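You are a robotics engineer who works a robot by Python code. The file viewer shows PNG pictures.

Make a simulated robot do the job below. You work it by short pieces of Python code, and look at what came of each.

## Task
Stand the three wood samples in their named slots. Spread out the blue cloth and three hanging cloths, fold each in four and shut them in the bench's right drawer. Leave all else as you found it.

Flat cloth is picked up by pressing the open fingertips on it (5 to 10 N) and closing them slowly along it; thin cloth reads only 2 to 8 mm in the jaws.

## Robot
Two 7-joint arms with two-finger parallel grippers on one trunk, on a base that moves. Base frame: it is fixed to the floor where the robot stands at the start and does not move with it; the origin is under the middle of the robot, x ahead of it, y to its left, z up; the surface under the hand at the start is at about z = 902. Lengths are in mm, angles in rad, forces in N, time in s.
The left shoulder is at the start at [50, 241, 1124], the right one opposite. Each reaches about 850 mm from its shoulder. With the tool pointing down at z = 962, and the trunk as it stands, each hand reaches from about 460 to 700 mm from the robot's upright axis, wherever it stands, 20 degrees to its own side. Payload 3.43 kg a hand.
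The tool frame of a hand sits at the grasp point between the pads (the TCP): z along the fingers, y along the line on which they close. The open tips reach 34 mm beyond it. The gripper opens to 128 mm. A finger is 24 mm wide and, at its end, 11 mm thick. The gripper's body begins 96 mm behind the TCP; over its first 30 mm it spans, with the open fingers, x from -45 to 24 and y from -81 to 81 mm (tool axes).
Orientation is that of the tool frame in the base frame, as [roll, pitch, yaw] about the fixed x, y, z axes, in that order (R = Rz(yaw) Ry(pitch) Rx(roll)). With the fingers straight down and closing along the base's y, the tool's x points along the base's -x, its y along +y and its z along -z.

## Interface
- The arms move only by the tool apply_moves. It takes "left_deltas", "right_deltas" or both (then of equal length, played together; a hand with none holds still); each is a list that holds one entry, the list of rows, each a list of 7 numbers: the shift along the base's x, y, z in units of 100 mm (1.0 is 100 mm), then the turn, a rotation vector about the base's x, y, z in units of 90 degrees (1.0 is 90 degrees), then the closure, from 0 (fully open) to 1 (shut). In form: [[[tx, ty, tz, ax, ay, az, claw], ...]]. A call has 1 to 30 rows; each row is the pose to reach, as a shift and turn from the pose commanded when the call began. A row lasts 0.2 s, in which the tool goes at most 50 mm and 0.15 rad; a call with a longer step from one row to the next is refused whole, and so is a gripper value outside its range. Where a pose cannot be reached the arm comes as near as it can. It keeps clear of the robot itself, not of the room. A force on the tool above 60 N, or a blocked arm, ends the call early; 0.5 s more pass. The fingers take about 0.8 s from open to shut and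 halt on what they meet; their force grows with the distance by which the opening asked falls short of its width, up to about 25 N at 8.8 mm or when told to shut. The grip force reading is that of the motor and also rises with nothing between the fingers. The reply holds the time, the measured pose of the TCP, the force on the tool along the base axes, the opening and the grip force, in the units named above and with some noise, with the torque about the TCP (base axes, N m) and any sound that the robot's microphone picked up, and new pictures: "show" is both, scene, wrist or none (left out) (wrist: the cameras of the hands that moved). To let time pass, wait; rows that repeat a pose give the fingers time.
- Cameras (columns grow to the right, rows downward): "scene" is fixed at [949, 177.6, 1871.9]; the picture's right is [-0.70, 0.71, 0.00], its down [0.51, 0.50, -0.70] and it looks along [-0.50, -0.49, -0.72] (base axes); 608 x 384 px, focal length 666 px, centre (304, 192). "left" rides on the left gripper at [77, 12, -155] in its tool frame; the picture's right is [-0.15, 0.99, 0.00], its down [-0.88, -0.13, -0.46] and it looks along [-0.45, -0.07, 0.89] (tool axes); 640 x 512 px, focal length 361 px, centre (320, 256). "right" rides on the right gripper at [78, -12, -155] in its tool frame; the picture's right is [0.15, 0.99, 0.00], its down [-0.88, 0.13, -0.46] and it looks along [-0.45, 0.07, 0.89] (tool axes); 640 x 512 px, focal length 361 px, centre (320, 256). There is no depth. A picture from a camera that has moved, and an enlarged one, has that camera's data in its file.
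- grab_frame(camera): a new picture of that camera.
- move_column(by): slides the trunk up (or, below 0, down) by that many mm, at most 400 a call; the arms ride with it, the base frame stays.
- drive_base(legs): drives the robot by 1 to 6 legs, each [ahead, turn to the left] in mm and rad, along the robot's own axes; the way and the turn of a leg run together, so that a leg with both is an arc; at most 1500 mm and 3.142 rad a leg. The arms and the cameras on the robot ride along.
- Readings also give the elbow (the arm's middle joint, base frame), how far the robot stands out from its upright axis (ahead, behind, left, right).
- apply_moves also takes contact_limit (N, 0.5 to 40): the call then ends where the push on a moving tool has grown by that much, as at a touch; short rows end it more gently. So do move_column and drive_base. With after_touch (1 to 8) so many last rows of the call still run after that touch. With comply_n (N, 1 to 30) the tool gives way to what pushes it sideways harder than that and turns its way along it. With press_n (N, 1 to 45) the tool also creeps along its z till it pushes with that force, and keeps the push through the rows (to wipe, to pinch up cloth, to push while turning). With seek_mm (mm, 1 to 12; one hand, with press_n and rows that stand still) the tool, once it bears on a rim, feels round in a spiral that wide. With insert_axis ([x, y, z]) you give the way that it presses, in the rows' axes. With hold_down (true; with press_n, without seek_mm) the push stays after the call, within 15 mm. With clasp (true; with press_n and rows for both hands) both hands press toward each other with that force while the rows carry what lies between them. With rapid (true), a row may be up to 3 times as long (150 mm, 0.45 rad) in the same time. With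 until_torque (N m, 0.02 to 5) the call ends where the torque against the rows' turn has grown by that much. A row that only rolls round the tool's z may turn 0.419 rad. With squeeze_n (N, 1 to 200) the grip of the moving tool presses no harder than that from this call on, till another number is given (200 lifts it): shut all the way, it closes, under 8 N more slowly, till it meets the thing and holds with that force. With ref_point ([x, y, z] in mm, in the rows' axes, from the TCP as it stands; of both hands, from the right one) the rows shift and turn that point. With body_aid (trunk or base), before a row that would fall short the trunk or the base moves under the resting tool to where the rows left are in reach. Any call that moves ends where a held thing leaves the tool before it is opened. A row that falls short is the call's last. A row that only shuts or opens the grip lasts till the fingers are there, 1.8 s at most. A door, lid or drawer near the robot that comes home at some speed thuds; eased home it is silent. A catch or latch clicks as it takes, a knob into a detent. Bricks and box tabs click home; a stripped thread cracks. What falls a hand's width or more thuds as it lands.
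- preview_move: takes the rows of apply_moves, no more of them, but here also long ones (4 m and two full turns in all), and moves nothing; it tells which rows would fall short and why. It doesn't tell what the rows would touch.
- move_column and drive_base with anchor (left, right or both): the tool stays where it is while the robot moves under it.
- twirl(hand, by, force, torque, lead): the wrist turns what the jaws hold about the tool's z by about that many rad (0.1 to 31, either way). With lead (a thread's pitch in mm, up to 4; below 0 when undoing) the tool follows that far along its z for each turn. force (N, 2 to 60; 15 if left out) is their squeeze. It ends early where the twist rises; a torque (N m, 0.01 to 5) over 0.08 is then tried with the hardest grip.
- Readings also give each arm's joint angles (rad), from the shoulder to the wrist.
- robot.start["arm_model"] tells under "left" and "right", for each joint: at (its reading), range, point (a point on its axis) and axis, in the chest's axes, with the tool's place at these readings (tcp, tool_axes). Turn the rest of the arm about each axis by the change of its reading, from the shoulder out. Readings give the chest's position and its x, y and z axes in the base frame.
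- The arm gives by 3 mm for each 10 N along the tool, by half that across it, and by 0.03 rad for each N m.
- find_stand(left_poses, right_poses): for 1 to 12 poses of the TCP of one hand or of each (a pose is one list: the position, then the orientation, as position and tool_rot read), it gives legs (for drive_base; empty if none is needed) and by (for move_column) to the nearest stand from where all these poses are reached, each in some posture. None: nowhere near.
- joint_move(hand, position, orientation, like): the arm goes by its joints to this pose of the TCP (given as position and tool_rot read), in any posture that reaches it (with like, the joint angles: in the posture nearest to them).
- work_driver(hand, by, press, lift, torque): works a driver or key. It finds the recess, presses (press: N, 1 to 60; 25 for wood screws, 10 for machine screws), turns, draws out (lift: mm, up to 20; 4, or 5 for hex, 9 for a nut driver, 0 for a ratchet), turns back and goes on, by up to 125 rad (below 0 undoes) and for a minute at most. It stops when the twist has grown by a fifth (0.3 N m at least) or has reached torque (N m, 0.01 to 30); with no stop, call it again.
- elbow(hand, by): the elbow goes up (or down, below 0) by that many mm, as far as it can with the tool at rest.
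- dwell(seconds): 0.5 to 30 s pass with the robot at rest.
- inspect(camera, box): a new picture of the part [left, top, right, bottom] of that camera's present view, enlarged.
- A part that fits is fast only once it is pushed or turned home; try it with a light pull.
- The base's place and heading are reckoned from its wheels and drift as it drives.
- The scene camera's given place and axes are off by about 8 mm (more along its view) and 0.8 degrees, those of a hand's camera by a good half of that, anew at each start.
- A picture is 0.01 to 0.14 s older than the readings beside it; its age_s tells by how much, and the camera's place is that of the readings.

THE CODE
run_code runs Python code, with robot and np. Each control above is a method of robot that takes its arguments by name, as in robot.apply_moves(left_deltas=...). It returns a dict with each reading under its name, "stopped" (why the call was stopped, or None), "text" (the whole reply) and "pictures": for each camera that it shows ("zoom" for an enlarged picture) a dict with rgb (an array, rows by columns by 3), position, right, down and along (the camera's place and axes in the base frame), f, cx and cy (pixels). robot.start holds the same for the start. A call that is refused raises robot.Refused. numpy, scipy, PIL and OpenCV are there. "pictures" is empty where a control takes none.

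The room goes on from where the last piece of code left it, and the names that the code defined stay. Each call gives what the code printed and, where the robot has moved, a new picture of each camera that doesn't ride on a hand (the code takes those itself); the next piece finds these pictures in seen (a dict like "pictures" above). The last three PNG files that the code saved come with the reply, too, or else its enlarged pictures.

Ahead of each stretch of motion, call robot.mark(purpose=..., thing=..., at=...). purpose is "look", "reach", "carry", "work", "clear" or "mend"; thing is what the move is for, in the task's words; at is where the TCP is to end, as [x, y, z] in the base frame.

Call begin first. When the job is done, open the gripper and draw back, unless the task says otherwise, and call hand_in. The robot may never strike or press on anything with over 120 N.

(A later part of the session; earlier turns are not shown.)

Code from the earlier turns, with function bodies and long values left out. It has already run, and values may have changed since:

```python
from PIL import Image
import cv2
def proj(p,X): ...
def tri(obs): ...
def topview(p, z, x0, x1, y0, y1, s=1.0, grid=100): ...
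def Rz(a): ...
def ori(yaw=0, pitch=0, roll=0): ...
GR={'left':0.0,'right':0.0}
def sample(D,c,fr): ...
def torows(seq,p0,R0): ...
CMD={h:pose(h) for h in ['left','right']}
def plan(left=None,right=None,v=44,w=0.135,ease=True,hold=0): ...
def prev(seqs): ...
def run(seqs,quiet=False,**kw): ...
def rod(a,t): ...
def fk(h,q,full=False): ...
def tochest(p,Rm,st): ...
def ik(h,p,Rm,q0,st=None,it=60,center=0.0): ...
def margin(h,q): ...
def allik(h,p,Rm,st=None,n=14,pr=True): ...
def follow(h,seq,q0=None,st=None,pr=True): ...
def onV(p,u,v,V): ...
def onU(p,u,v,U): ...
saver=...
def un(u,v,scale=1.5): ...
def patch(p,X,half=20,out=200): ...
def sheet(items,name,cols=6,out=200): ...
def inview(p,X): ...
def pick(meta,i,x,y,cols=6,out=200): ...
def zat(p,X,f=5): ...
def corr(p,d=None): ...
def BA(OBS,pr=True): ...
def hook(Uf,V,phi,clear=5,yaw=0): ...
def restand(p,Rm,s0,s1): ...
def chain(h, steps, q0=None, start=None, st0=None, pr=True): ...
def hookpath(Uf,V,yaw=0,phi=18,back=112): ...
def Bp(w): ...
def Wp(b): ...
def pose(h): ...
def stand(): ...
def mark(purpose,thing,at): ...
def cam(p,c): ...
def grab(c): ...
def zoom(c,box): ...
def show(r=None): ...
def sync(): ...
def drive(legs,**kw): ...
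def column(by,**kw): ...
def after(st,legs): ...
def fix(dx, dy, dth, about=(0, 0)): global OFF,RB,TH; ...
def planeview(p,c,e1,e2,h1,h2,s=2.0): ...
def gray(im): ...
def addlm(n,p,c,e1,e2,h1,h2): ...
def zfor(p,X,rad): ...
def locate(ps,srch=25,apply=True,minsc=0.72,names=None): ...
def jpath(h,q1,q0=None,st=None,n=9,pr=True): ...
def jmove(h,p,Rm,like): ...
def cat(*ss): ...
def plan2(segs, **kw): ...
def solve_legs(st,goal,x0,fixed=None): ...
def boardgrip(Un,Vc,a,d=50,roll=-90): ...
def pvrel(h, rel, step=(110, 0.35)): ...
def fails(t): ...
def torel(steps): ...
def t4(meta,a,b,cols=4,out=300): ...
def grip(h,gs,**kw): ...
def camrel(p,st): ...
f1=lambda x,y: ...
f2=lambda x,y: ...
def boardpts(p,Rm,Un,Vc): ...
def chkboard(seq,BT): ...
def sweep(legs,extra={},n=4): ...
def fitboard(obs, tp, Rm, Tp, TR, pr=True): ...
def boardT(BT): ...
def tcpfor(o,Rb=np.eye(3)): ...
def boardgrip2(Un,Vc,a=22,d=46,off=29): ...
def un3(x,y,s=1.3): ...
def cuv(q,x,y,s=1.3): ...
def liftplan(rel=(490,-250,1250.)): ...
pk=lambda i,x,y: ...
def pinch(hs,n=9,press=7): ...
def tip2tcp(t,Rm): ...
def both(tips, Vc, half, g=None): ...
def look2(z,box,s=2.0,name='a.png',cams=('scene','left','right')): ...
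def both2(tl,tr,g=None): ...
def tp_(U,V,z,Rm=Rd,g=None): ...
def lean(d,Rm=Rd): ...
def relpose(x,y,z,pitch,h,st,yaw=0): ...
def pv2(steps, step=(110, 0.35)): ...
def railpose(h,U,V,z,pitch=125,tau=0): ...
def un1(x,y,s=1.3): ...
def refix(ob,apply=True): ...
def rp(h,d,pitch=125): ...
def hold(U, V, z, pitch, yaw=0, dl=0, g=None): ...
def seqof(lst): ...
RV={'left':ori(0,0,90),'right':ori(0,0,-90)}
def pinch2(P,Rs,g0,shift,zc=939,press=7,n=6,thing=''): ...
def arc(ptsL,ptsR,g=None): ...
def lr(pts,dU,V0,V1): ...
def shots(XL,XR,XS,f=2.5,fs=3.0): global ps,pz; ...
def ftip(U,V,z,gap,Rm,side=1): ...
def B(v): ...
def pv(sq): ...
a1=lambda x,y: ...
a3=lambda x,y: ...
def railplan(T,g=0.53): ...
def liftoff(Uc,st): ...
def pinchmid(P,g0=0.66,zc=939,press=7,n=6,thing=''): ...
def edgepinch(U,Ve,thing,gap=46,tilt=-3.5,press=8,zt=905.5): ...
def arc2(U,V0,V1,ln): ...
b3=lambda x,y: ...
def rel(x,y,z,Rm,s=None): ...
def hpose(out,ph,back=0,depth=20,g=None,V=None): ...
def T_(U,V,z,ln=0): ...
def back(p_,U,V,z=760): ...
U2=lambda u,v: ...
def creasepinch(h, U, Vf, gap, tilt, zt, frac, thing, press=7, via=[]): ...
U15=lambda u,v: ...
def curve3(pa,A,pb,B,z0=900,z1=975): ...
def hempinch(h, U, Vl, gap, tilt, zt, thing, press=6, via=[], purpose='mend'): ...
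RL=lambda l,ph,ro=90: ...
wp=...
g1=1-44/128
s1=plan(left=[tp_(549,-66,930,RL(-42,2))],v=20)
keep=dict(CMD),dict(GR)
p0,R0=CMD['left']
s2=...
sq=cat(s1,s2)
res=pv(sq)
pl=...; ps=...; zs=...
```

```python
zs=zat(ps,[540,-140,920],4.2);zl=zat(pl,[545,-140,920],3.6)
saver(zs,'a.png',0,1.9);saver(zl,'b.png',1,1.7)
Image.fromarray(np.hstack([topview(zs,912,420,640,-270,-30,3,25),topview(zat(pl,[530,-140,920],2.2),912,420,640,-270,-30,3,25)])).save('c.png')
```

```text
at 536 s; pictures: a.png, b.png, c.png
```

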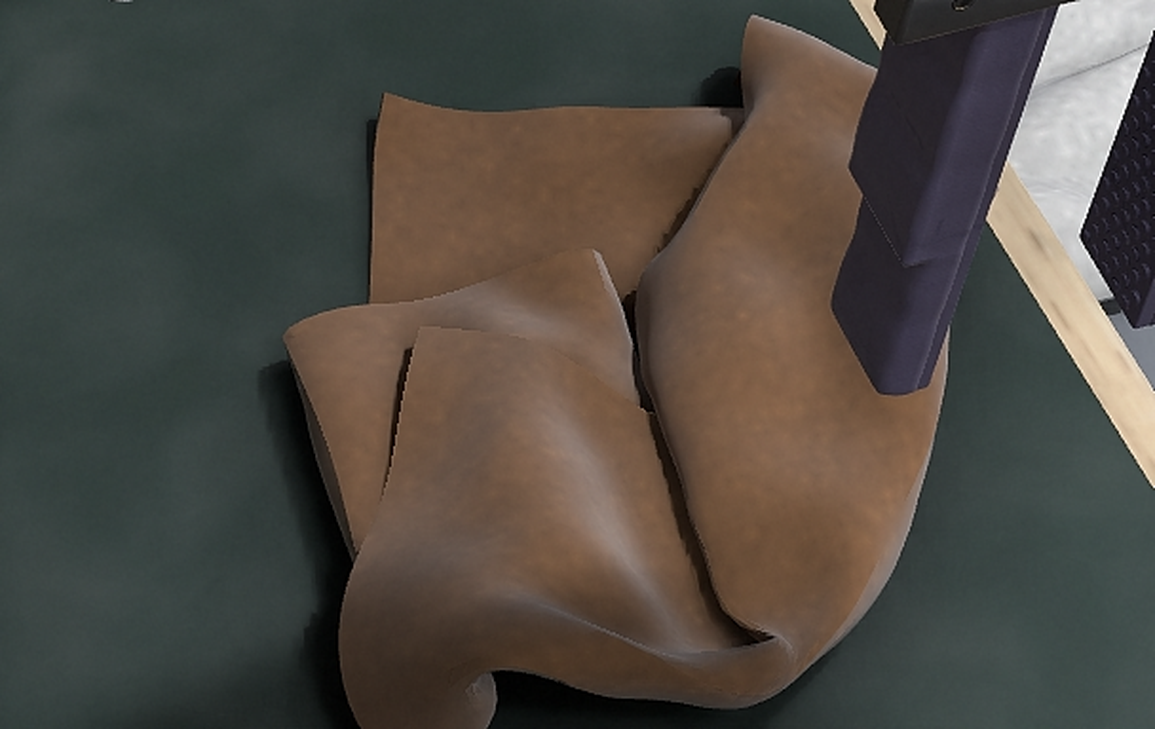

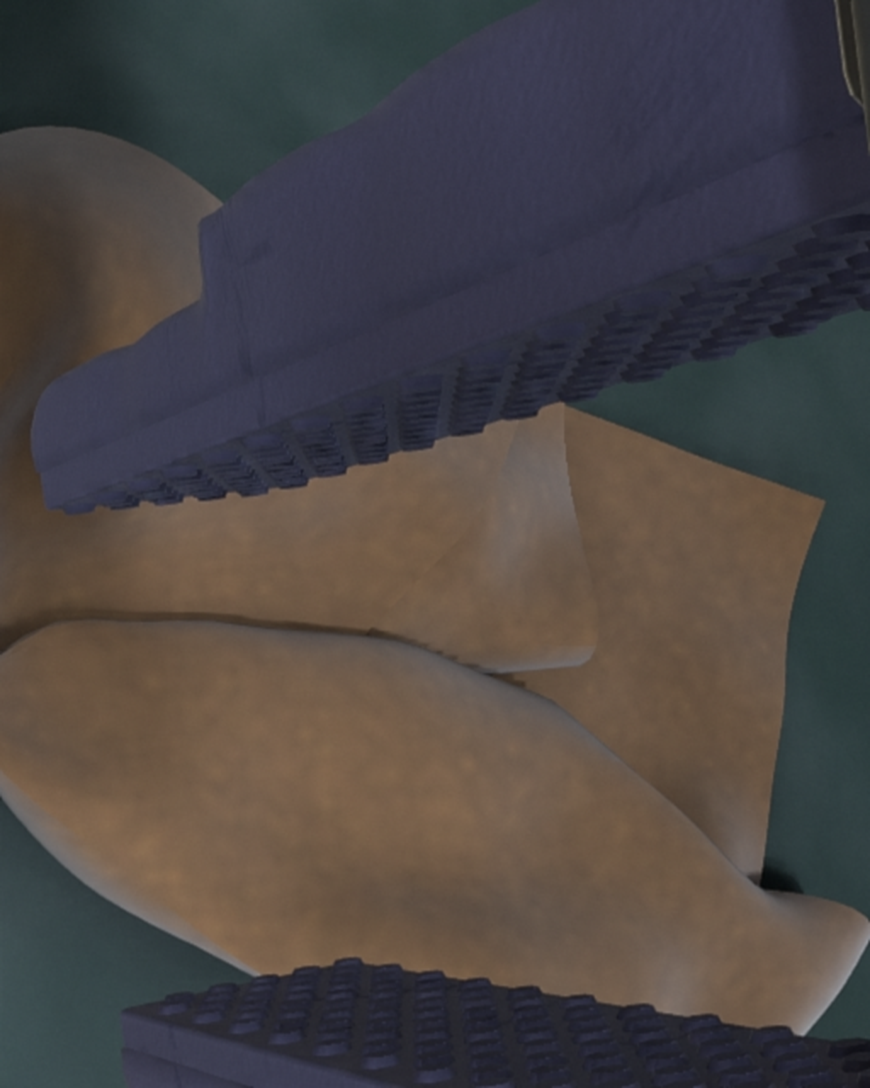

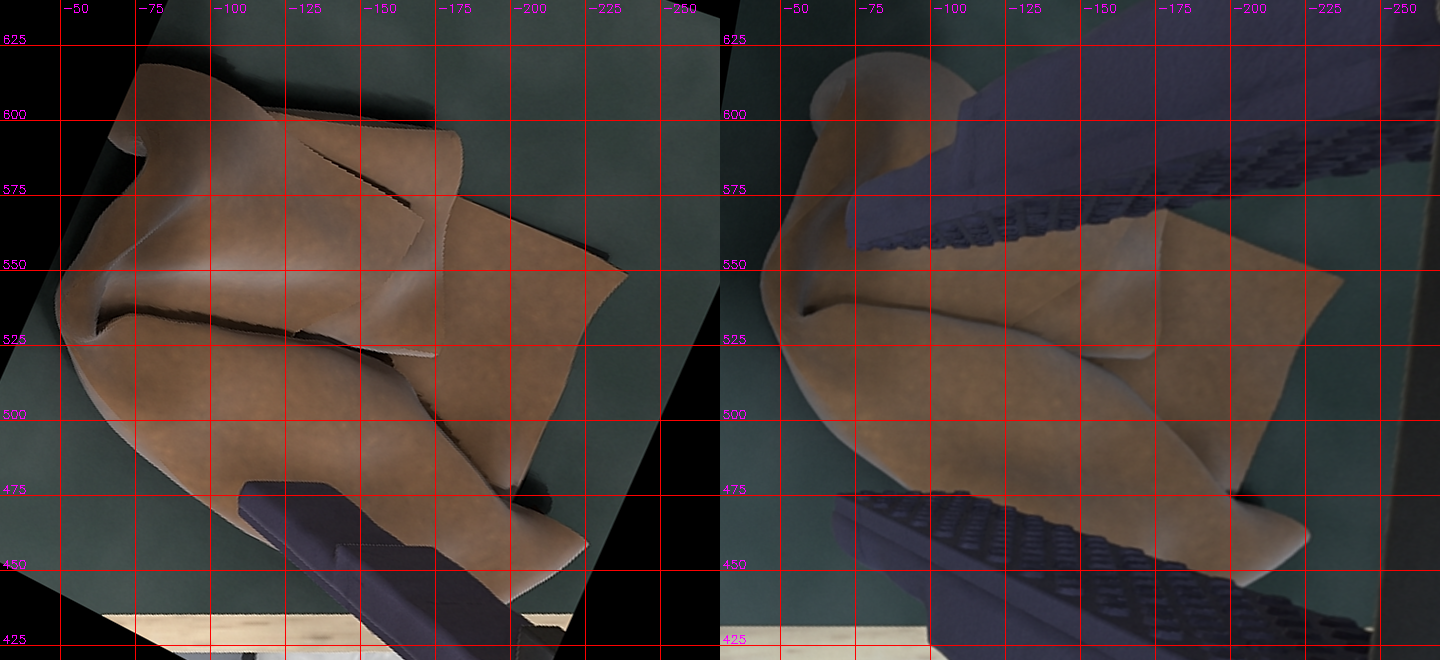

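```python
def cornerpinch(h,P,Rm,sgn,gap,thing,zt=905.5,press=7,via=[],other=None,out=5,purpose='mend'):
    # P: corner (U,V); sgn*Rm[:,1] points inward over the cloth; the outer finger scoops
    d=sgn*Rm[:,1]*[1,1,0];d/=np.linalg.norm(d);g0=1-gap/128
    c=np.array([*P,zt])+d*(gap/2-out)
    mark(purpose,thing,tip2tcp(c,Rm))
    wp={h:via+[tp_(c[0],c[1],zt+45,Rm,g0),tp_(c[0],c[1],zt+4,Rm,g0)]}
    if other: wp.update(other)
    sq=plan(**wp,v=32,w=0.14);res=pv(sq)
    if 'every' not in res[1]: print(res);return
    r=run(sq,quiet=True)
    if r['stopped']: show(r);return r
    shift=d*(gap-4)/2;n=5
    return run({h:[(CMD[h][0],CMD[h][1],g0)]*3+[(CMD[h][0]+shift*k/n,CMD[h][1],g0+(1-g0)*k/n if k<n else 1.0) for k in range(1,n+1)]+[(CMD[h][0]+shift,CMD[h][1],1.0)]*2},press_n=press)
sync()
RB_=Rz(np.radians(18.6))@lean(1.5);print(np.round(RB_,2))
r=cornerpinch('right',(547.5,-242.5),RB_,1,42,'brown cloth',zt=904.5,via=[tp_(530,-250,985,ori(50,0,0),0.67)])
pr=grab('right');ps=grab('scene')
zs=zat(ps,[540,-200,920],4);zr=zat(pr,[537,-210,910],2)
saver(zs,'a.png',0,1.8);saver(zr,'b.png',2,1.6)
```

```text
[[-0.9 -0.3 -0. ]
 [-0.3  0.9  0. ]
 [ 0.   0.  -1. ]]
left p [ 495.3  -17.5 1094.1] z [0.142, -0.086, -0.986] y [0.99, 0.015, 0.142] F [-1.6 -4.5  0.7] w 43.9 gf 0.1 
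    q [1.71, 0.52, -1.49, 1.38, 1.61, -1.58, -0.71] elb [ 254.   213.6 1273. ]
right p [ 538.2 -213.8  938.6] z [-0.007, 0.014, -1.0] y [-0.317, 0.948, 0.016] F [ 0.4 -6.1  6.8] w 2.0 gf 15.5 
    q [1.56, -0.01, -1.86, 0.66, 1.81, -1.39, 0.34] elb [ 295.2 -383.  1224. ]
stand [ -68.1 -169.6    0.6 1232.3] out [650.0, 280.0, 440.0, 300.0] t 541.0
at 541 s; pictures: scene, a.png, b.png
```

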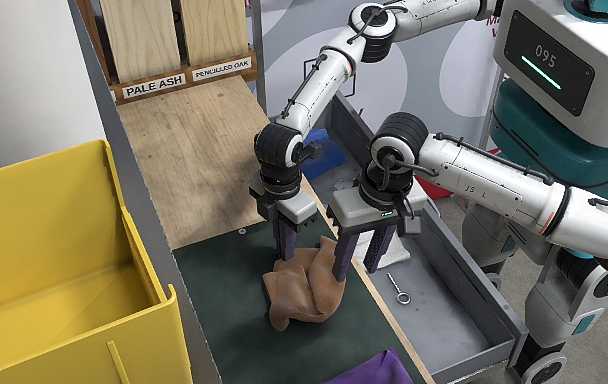

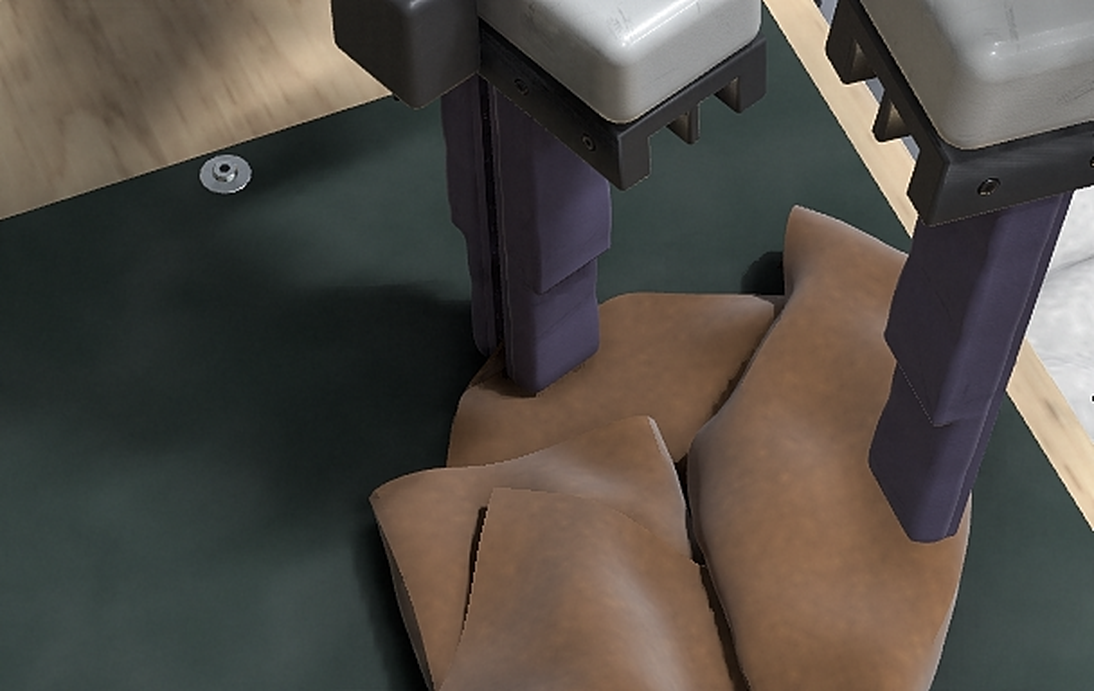

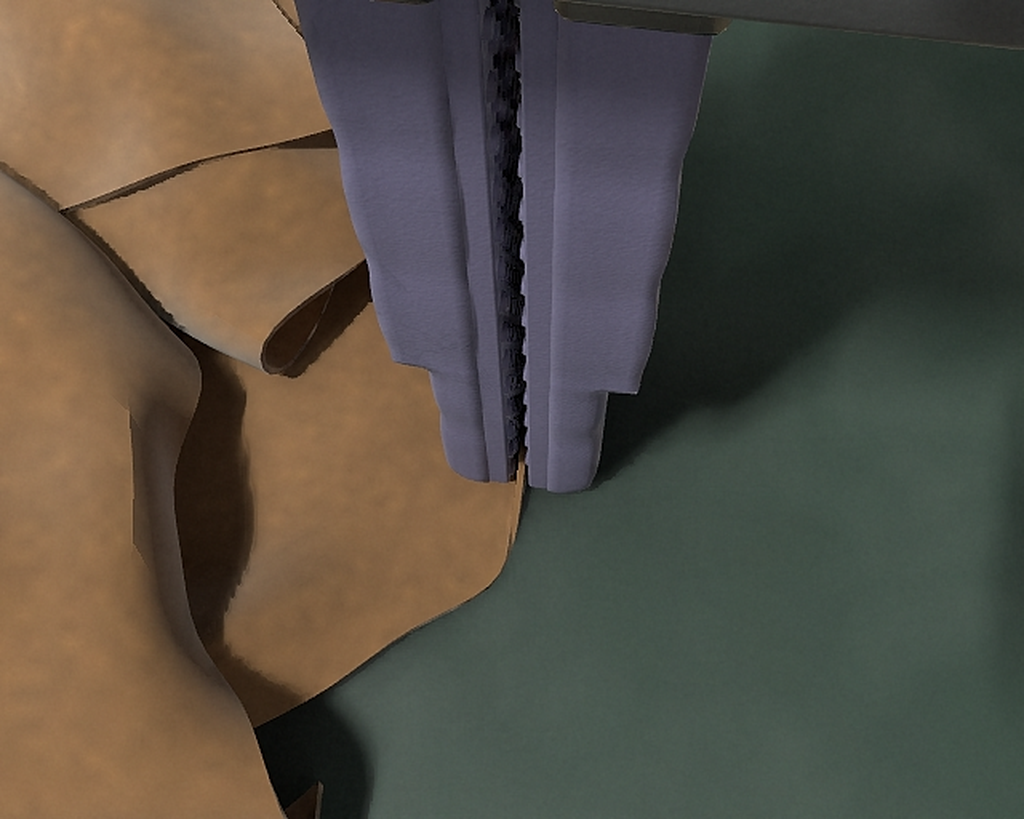

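```python
sync()
wp=[tp_(538,-212,945,RB_),tp_(532,-195,1040,ori(0,6,0)@Rz(np.radians(-12))),tp_(520,-165,1160,ori(0,18,-4)),tp_(510,-150,1262,ori(0,30,0))]
sq=plan(right=wp,left=[tp_(480,60,1060,RL(-25,8),0.66)],v=32);res=pv(sq);print(res)
if 'every' in res[1]:
    mark('mend','brown cloth',wp[-1][0]);r=run(sq)
    pl=grab('left');pr=grab('right');ps=grab('scene')
    zs=zat(ps,[515,-150,1080],1.8)
    saver(zs,'a.png',0,1.8);saver(pl,'b.png',1,1.6);saver(pr,'c.png',2,1.6)
```

```text
(13, 'every row is in reach')
left p [ 476.1   74.6 1090.3] z [0.14, -0.42, -0.897] y [0.99, 0.062, 0.126] F [-1.6 -3.2  0. ] w 43.9 gf 0.0 
    q [1.57, 0.92, -1.35, 1.48, 1.84, -1.44, -0.98] elb [ 182.4  308.8 1237. ]
right p [ 491.2 -146.9 1288.1] z [0.503, 0.008, -0.864] y [-0.008, 1.0, 0.005] F [ 0.3 -1.6 -1.7] w 2.0 gf 15.0 
    q [2.24, 0.06, -1.71, 1.15, 1.76, -1.51, 1.08] elb [ 231.  -405.5 1423. ]
stand [ -68.1 -169.6    0.6 1232.3] out [600.0, 280.0, 540.0, 300.0] t 544.1
at 545 s; pictures: scene, a.png, b.png, c.png
```

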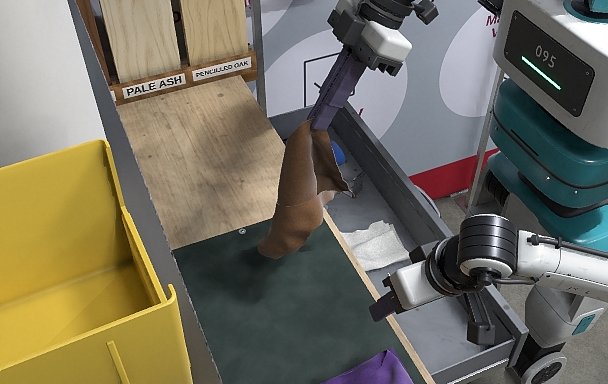

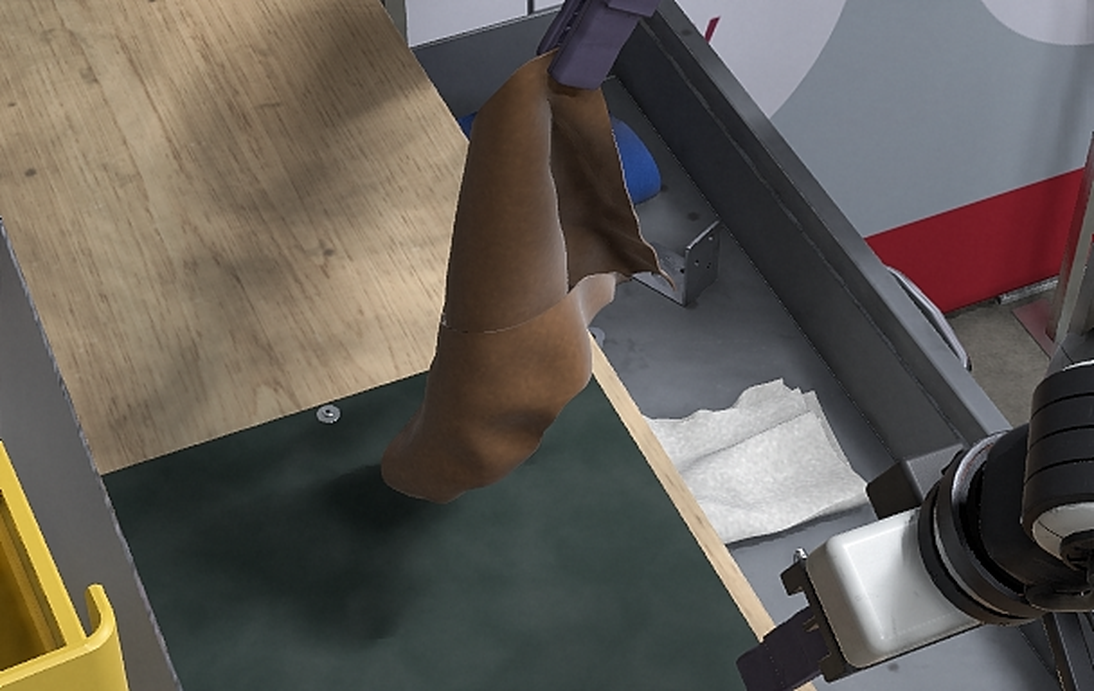

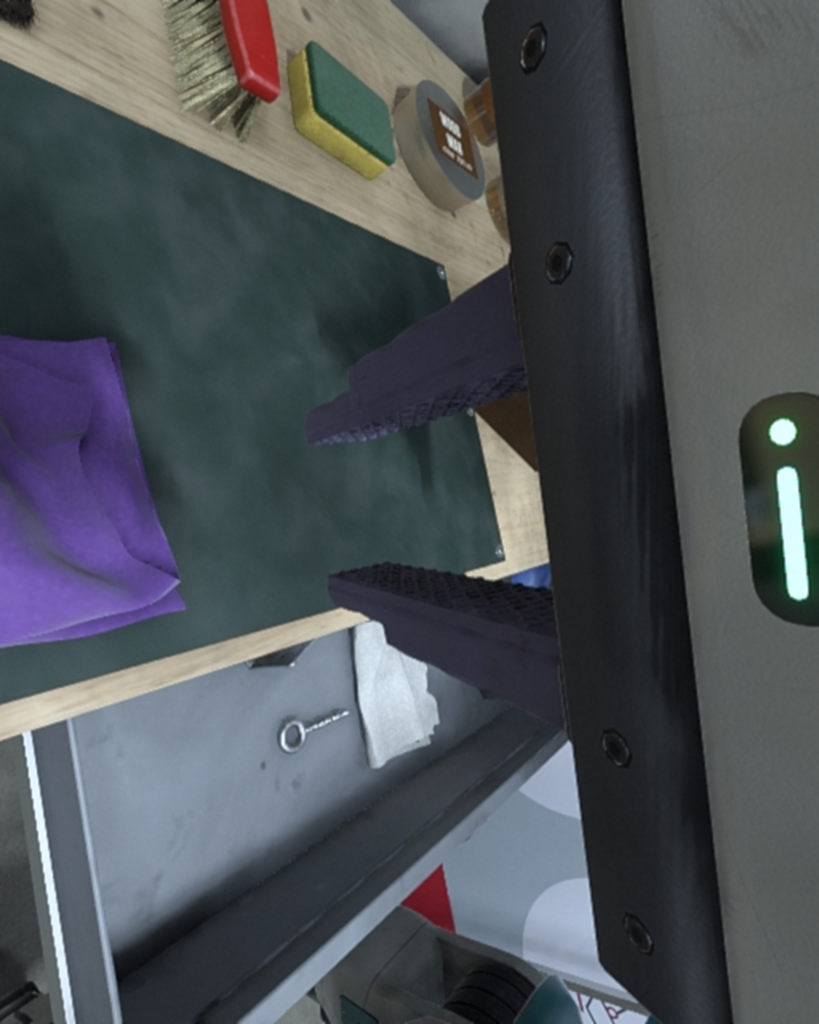

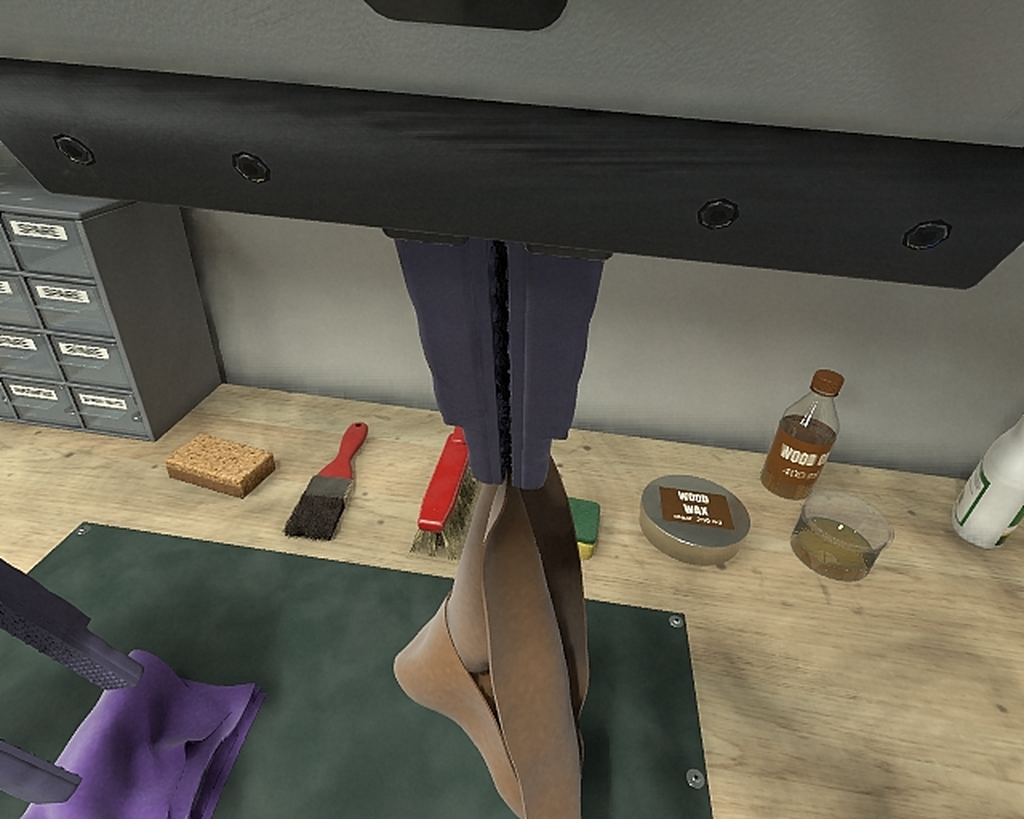

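```python
zs=zat(ps,[490,-150,1075],3.2);saver(zs,'a.png',0,1.9)
for V in (-120,-140,-160,-180): 
    X=onV(cam(robot.inspect(camera='scene',box=[0,0,607,383])['pictures']['zoom'],'scene') if False else ps,354.5,196,V);print(X,np.linalg.norm(X-[508,-147,1259]))
print(proj(zs,ps_pt:=onV(ps,354.5,196,-150))*1.9)
```

```text
[ 451.1 -120.  1115.3] 156.90949949967936
[ 440. -140. 1092.] 180.42389328981614
[ 428.8 -160.  1068.8] 206.43042077257863
[ 417.7 -180.  1045.6] 234.09998523004313
[763.  291.8]
at 548 s; pictures: a.png
```

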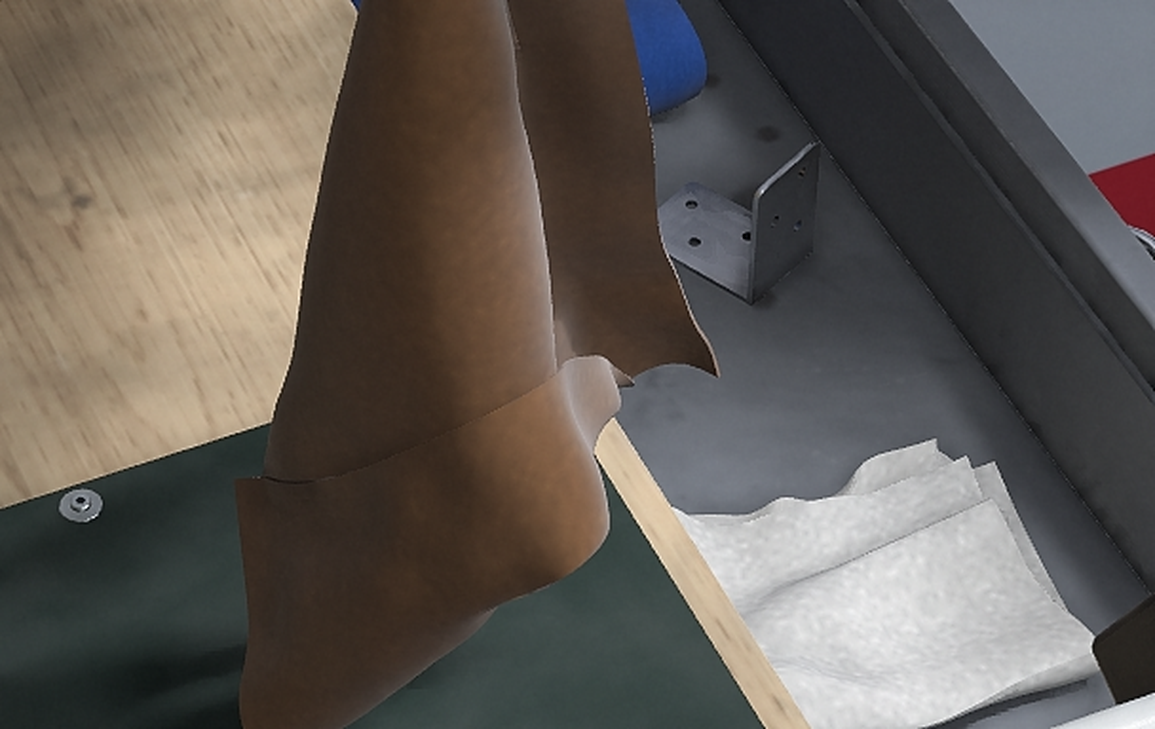

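```python
ps=grab('scene');pr=grab('right')
zs=zat(ps,[490,-150,1100],2.4);saver(zs,'a.png',0,1.9);saver(pr,'b.png',2,1.6)
for yaw in (0,-15,-30,-45):
  for ph in (90,75):
    Rm=ori(yaw,ph,0);A_=np.array([450,-165,1060.])
    print(yaw,ph,pv(plan(left=[tp_(*(A_-100*Rm[:,2]+[0,70,20]),ori(yaw-10,ph-25,30)),tp_(*(A_-70*Rm[:,2]),Rm),tp_(*(A_+25*Rm[:,2]),Rm)])))
```

```text
0 90 (18, ['left 6, 7, 8, 9, 10, 11, 12, 13, 14, 15, 16, 17, 18 | row 6: joint 4 at its end (1 is at the shoulder)'])
0 75 (17, ['left 7, 8, 9, 10, 11, 12, 13, 14 | row 7: joint 4 at its end (1 is at the shoulder)'])
-15 90 (16, ['left 6, 7, 8, 9, 10, 11, 12, 13, 14, 15 | row 6: joint 4 at its end (1 is at the shoulder)'])
-15 75 (15, ['left 6, 7, 8, 9, 10, 11, 12, 13 | row 6: joint 4 at its end (1 is at the shoulder)'])
-30 90 (15, ['left 6, 7, 8, 9, 10, 11, 12 | row 6: joint 4 at its end (1 is at the shoulder)'])
-30 75 (14, ['left 6, 7, 8, 9, 10, 11 | row 6: joint 4 at its end (1 is at the shoulder)'])
-45 90 (15, 'every row is in reach')
-45 75 (13, 'every row is in reach')
at 551 s; pictures: scene, a.png, b.png
```

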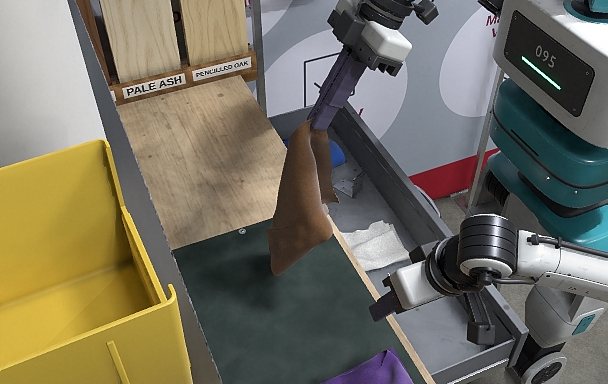

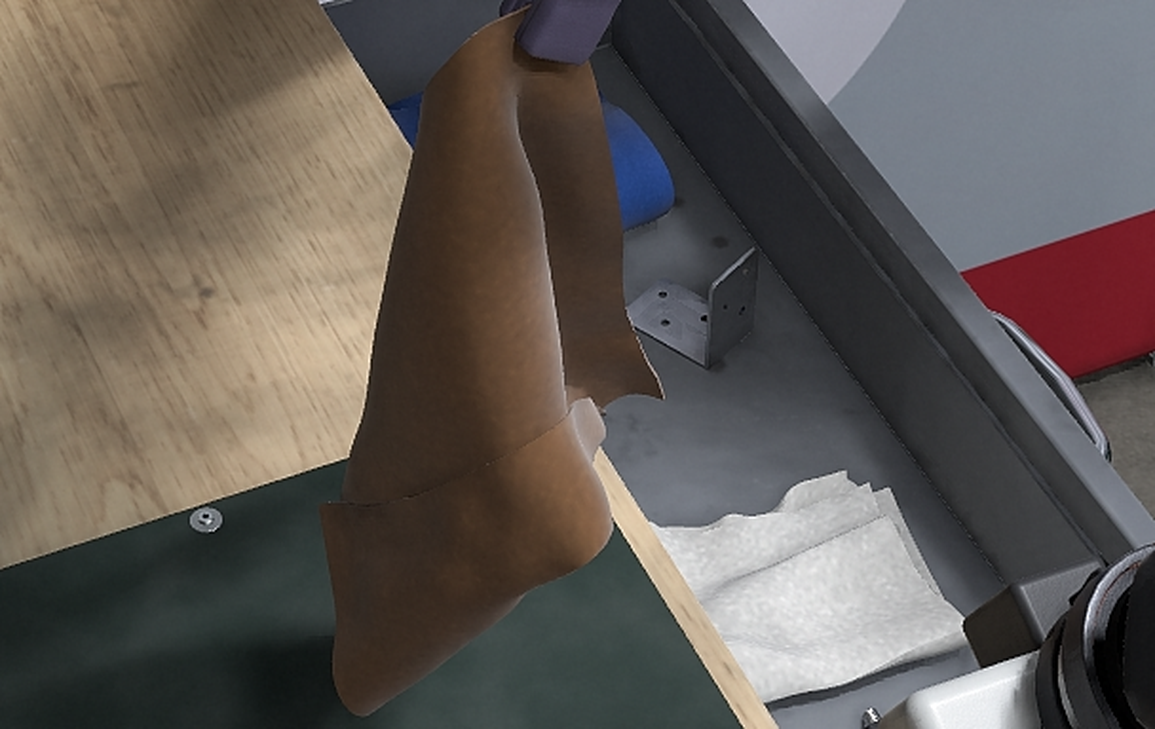

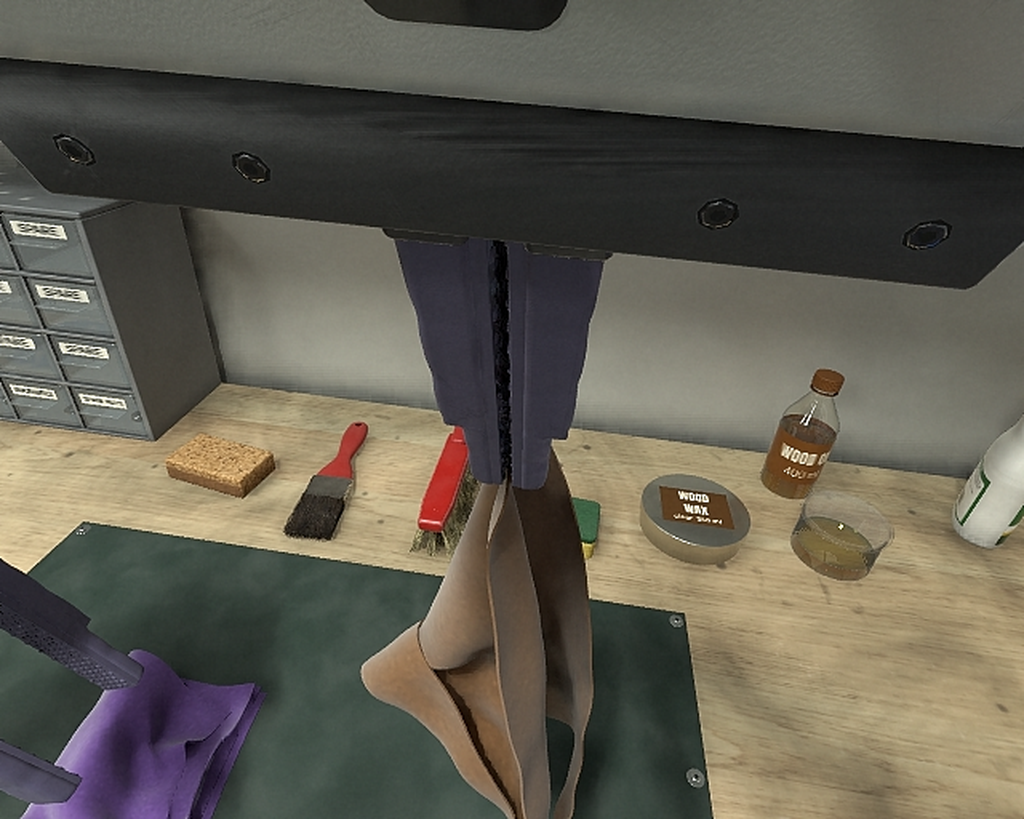

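```python
tipR=pose('right')[0]+34*pose('right')[1][:,2]
for V in (-140,-160,-170,-180):
    X=onV(zs,663/1.9,398/1.9,V);print(X,np.linalg.norm(X-tipR))
A_=onV(zs,663/1.9,398/1.9,-170)
for yaw in (-25,-30,-35,-40,-45):
    Rm=ori(yaw,85,0)
    wp=[tp_(*(A_-70*Rm[:,2]+[30,110,15]),ori(yaw-15,55,25),0.62),tp_(*(A_-55*Rm[:,2]+[0,0,12]),Rm,0.62)]
    sq=plan(left=wp,v=36,w=0.14);res=pv(sq);print(yaw,res)
    if 'every' in res[1]: break
if 'every' in res[1]:
    mark('mend','brown cloth',wp[-1][0]);r=run(sq)
    pl=grab('left');ps=grab('scene')
    zs=zat(ps,[470,-150,1070],2.8)
    saver(zs,'a.png',0,1.8);saver(pl,'b.png',2,1.6)
```

```text
[ 460.9 -140.  1081.2] 183.83513229190862
[ 450.4 -160.  1057.6] 209.66233609741815
[ 445.1 -170.  1045.9] 223.2468368094775
[ 439.9 -180.  1034.1] 237.1769985765369
-25 (12, ['left 8, 9, 10 | row 8: joint 4 at its end (1 is at the shoulder)'])
-30 (12, 'every row is in reach')
left p [ 368.8 -124.7 1064.9] z [0.862, -0.499, -0.088] y [0.502, 0.865, 0.002] F [-1.6 -1.7  0.2] w 48.6 gf 0.0 
    q [0.52, 0.8, -1.18, 2.44, -0.5, -0.91, 1.23] elb [  99.1  282.9 1036. ]
right p [ 491.3 -146.8 1287.9] z [0.505, 0.008, -0.863] y [-0.008, 1.0, 0.005] F [ 0.2 -1.1 -1.4] w 2.0 gf 14.5 
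    q [2.24, 0.06, -1.71, 1.15, 1.76, -1.51, 1.08] elb [ 231.  -405.5 1423. ]
stand [ -68.1 -169.6    0.6 1232.2] out [590.0, 280.0, 520.0, 300.0] t 554.3
at 554 s; pictures: scene, a.png, b.png
```

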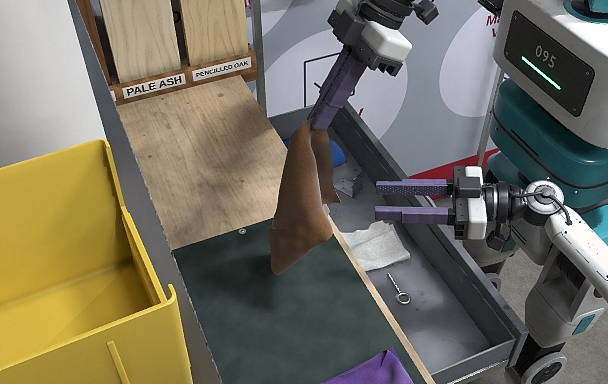

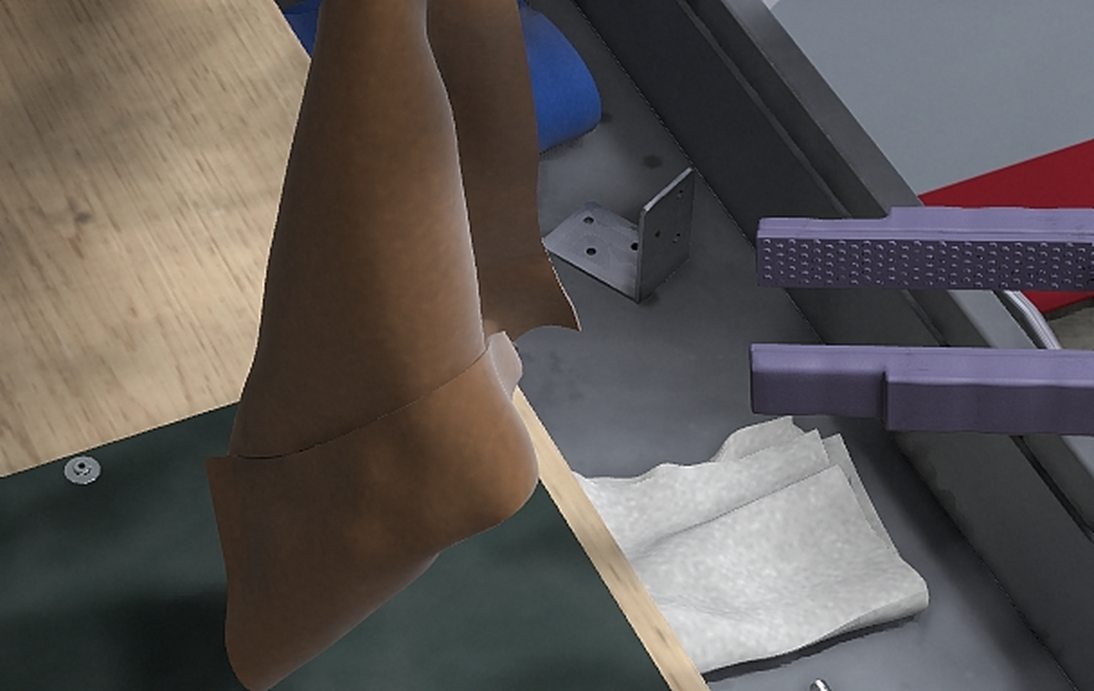

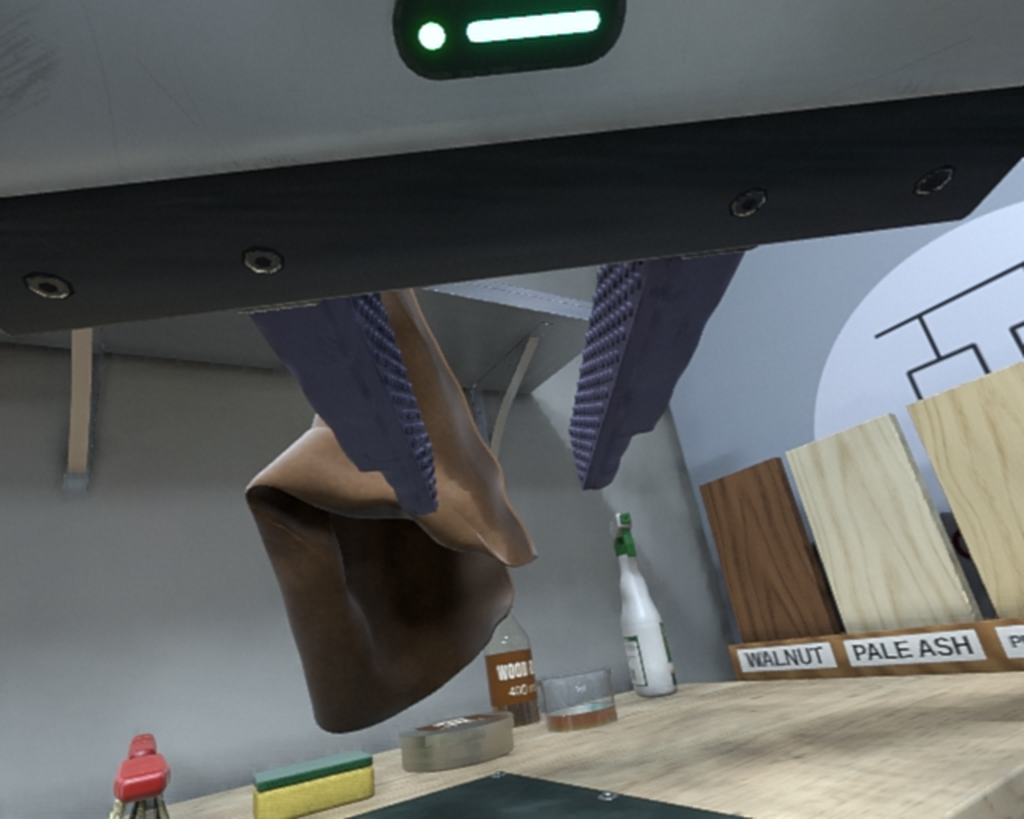

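```python
X,e=tri([(zs,580/1.8,329/1.8),(pl,*U2(536,557))]);print(X,e,np.linalg.norm(X-tipR))
zl=zat(pl,X+[20,20,5],3.0);saver(zl,'b.png',2,1.6)
zs2=zat(ps,X,6);saver(zs2,'a.png',0,1.8)
pr=grab('right');zr=zat(pr,[480,-140,1110],2.5);saver(zr,'c.png',2,1.6);print(proj(pr,X))
```

```text
[ 443.4 -179.9 1038.8] [array([ 0.1, -0.4]), array([ 0.2, -0.3])] 231.65977158699636
[306.4 -66.5]
at 554 s; pictures: b.png, a.png, c.png
```

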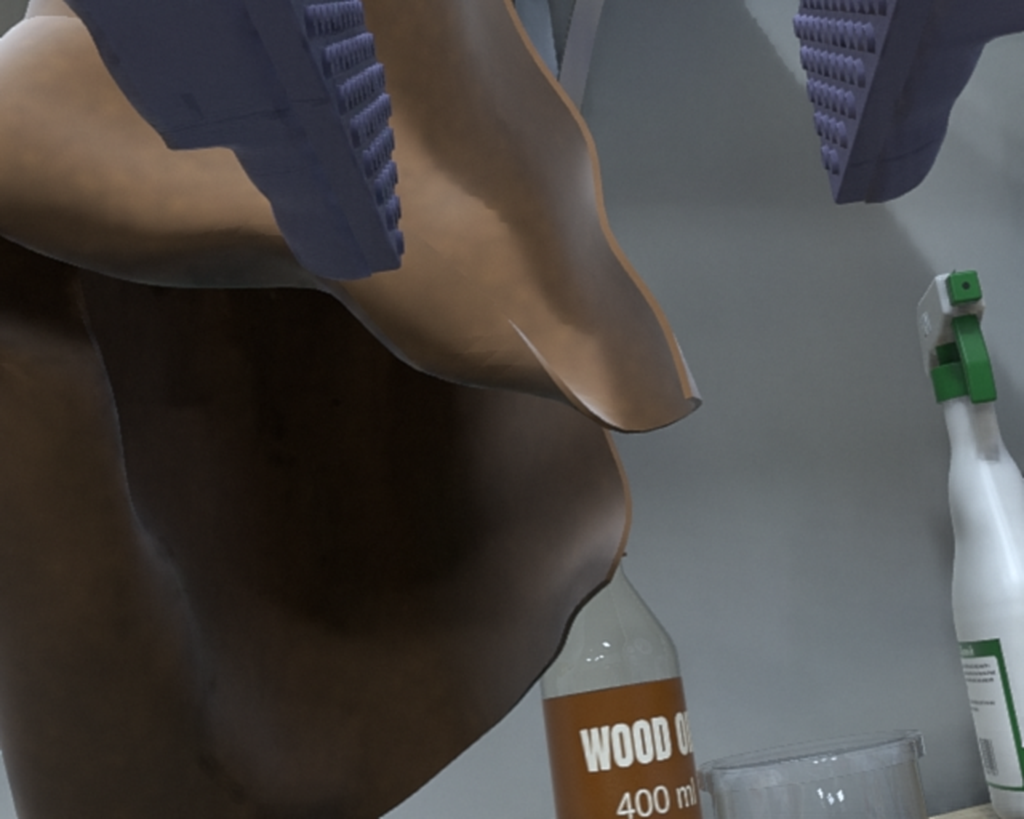

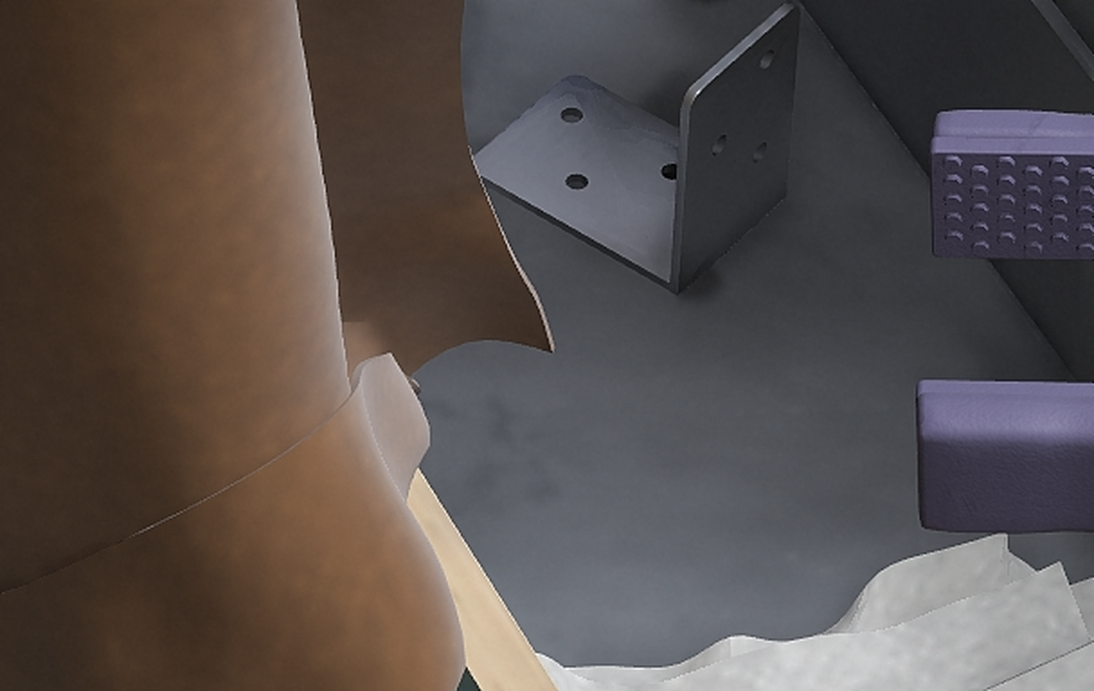

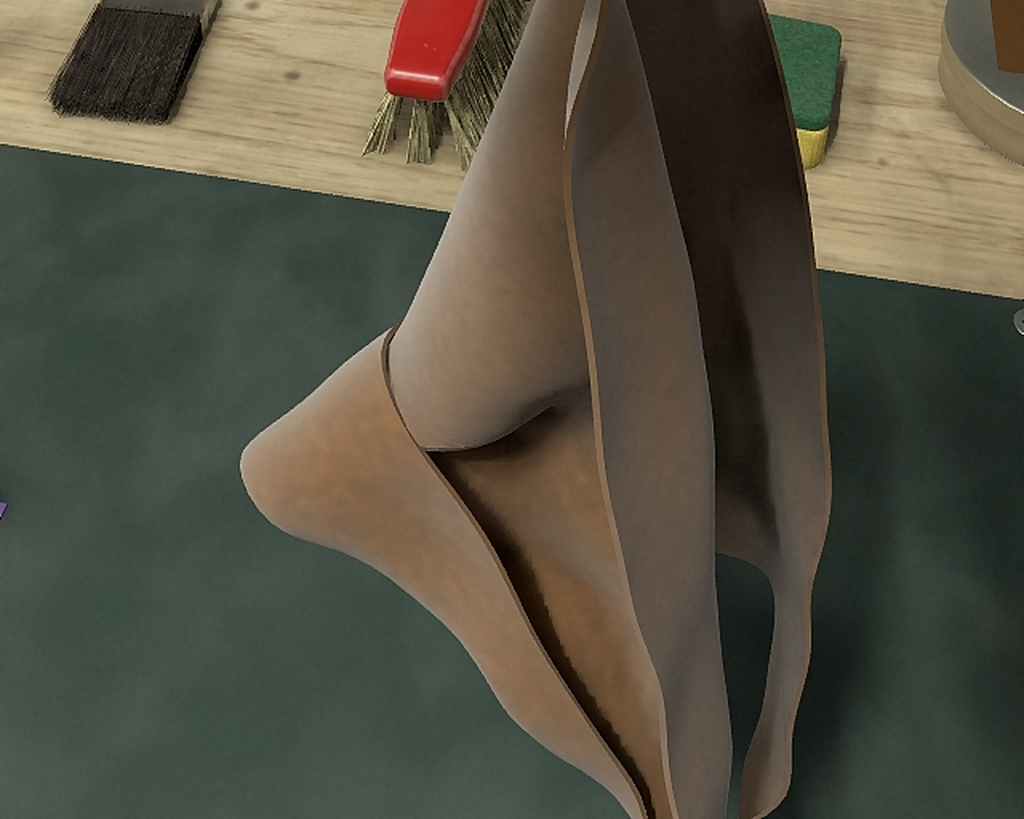

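```python
Le=[U2(*q) for q in [(536,557),(528,535),(512,505),(500,468),(478,425),(455,375),(432,335),(413,292)]]
Se=np.array([(580,329),(570,296),(553,268),(541,240),(538,205),(537,150),(533,100),(526,50),(520,0)])/1.8
Sd=np.vstack([np.linspace(a,b,20) for a,b in zip(Se[:-1],Se[1:])])
im=np.rot90(pr['rgb'],2).copy();im=cv2.resize(im,None,fx=1.6,fy=1.6);im=np.vstack([im,np.zeros((200,im.shape[1],3),np.uint8)])
for q in Le:
    best=min(((tri([(pl,*q),(zs,*s)])) for s in Sd),key=lambda t:np.abs(t[1][0]).sum()+np.abs(t[1][1]).sum())
    uv=(np.array([639.5,511.5])-proj(pr,best[0]))*1.6;print(best[0],best[1],uv);cv2.circle(im,tuple(int(x) for x in uv),4,(255,0,0),-1)
Image.fromarray(im[400:,250:750]).resize((1000,1238)).save('a.png')
```

```text
[ 443.6 -180.3 1039. ] [array([-0.,  0.]), array([-0.,  0.])] [533.6 924.4]
[ 446.2 -179.7 1049.2] [array([-0.,  0.]), array([-0.,  0.])] [535. 909.]
[ 451.2 -177.  1064.2] [array([-0.,  0.]), array([-0.,  0.])] [533.1 881.7]
[ 458.6 -178.2 1084.3] [array([ 0., -0.]), array([ 0., -0.])] [541.5 843.9]
[ 464.2 -172.7 1108.5] [array([ 0.1, -0.1]), array([ 0.1, -0.2])] [535.  802.1]
[ 468.7 -166.  1138. ] [array([-0.1,  0.1]), array([-0.1,  0.2])] [526.3 753.4]
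[ 473.8 -158.  1163.3] [array([-0.,  0.]), array([-0. ,  0.1])] [512.8 703.5]
[ 479.3 -152.2 1192.9] [array([-0.1,  0.1]), array([-0.1,  0.2])] [504.8 642.5]
at 554 s; pictures: a.png
```

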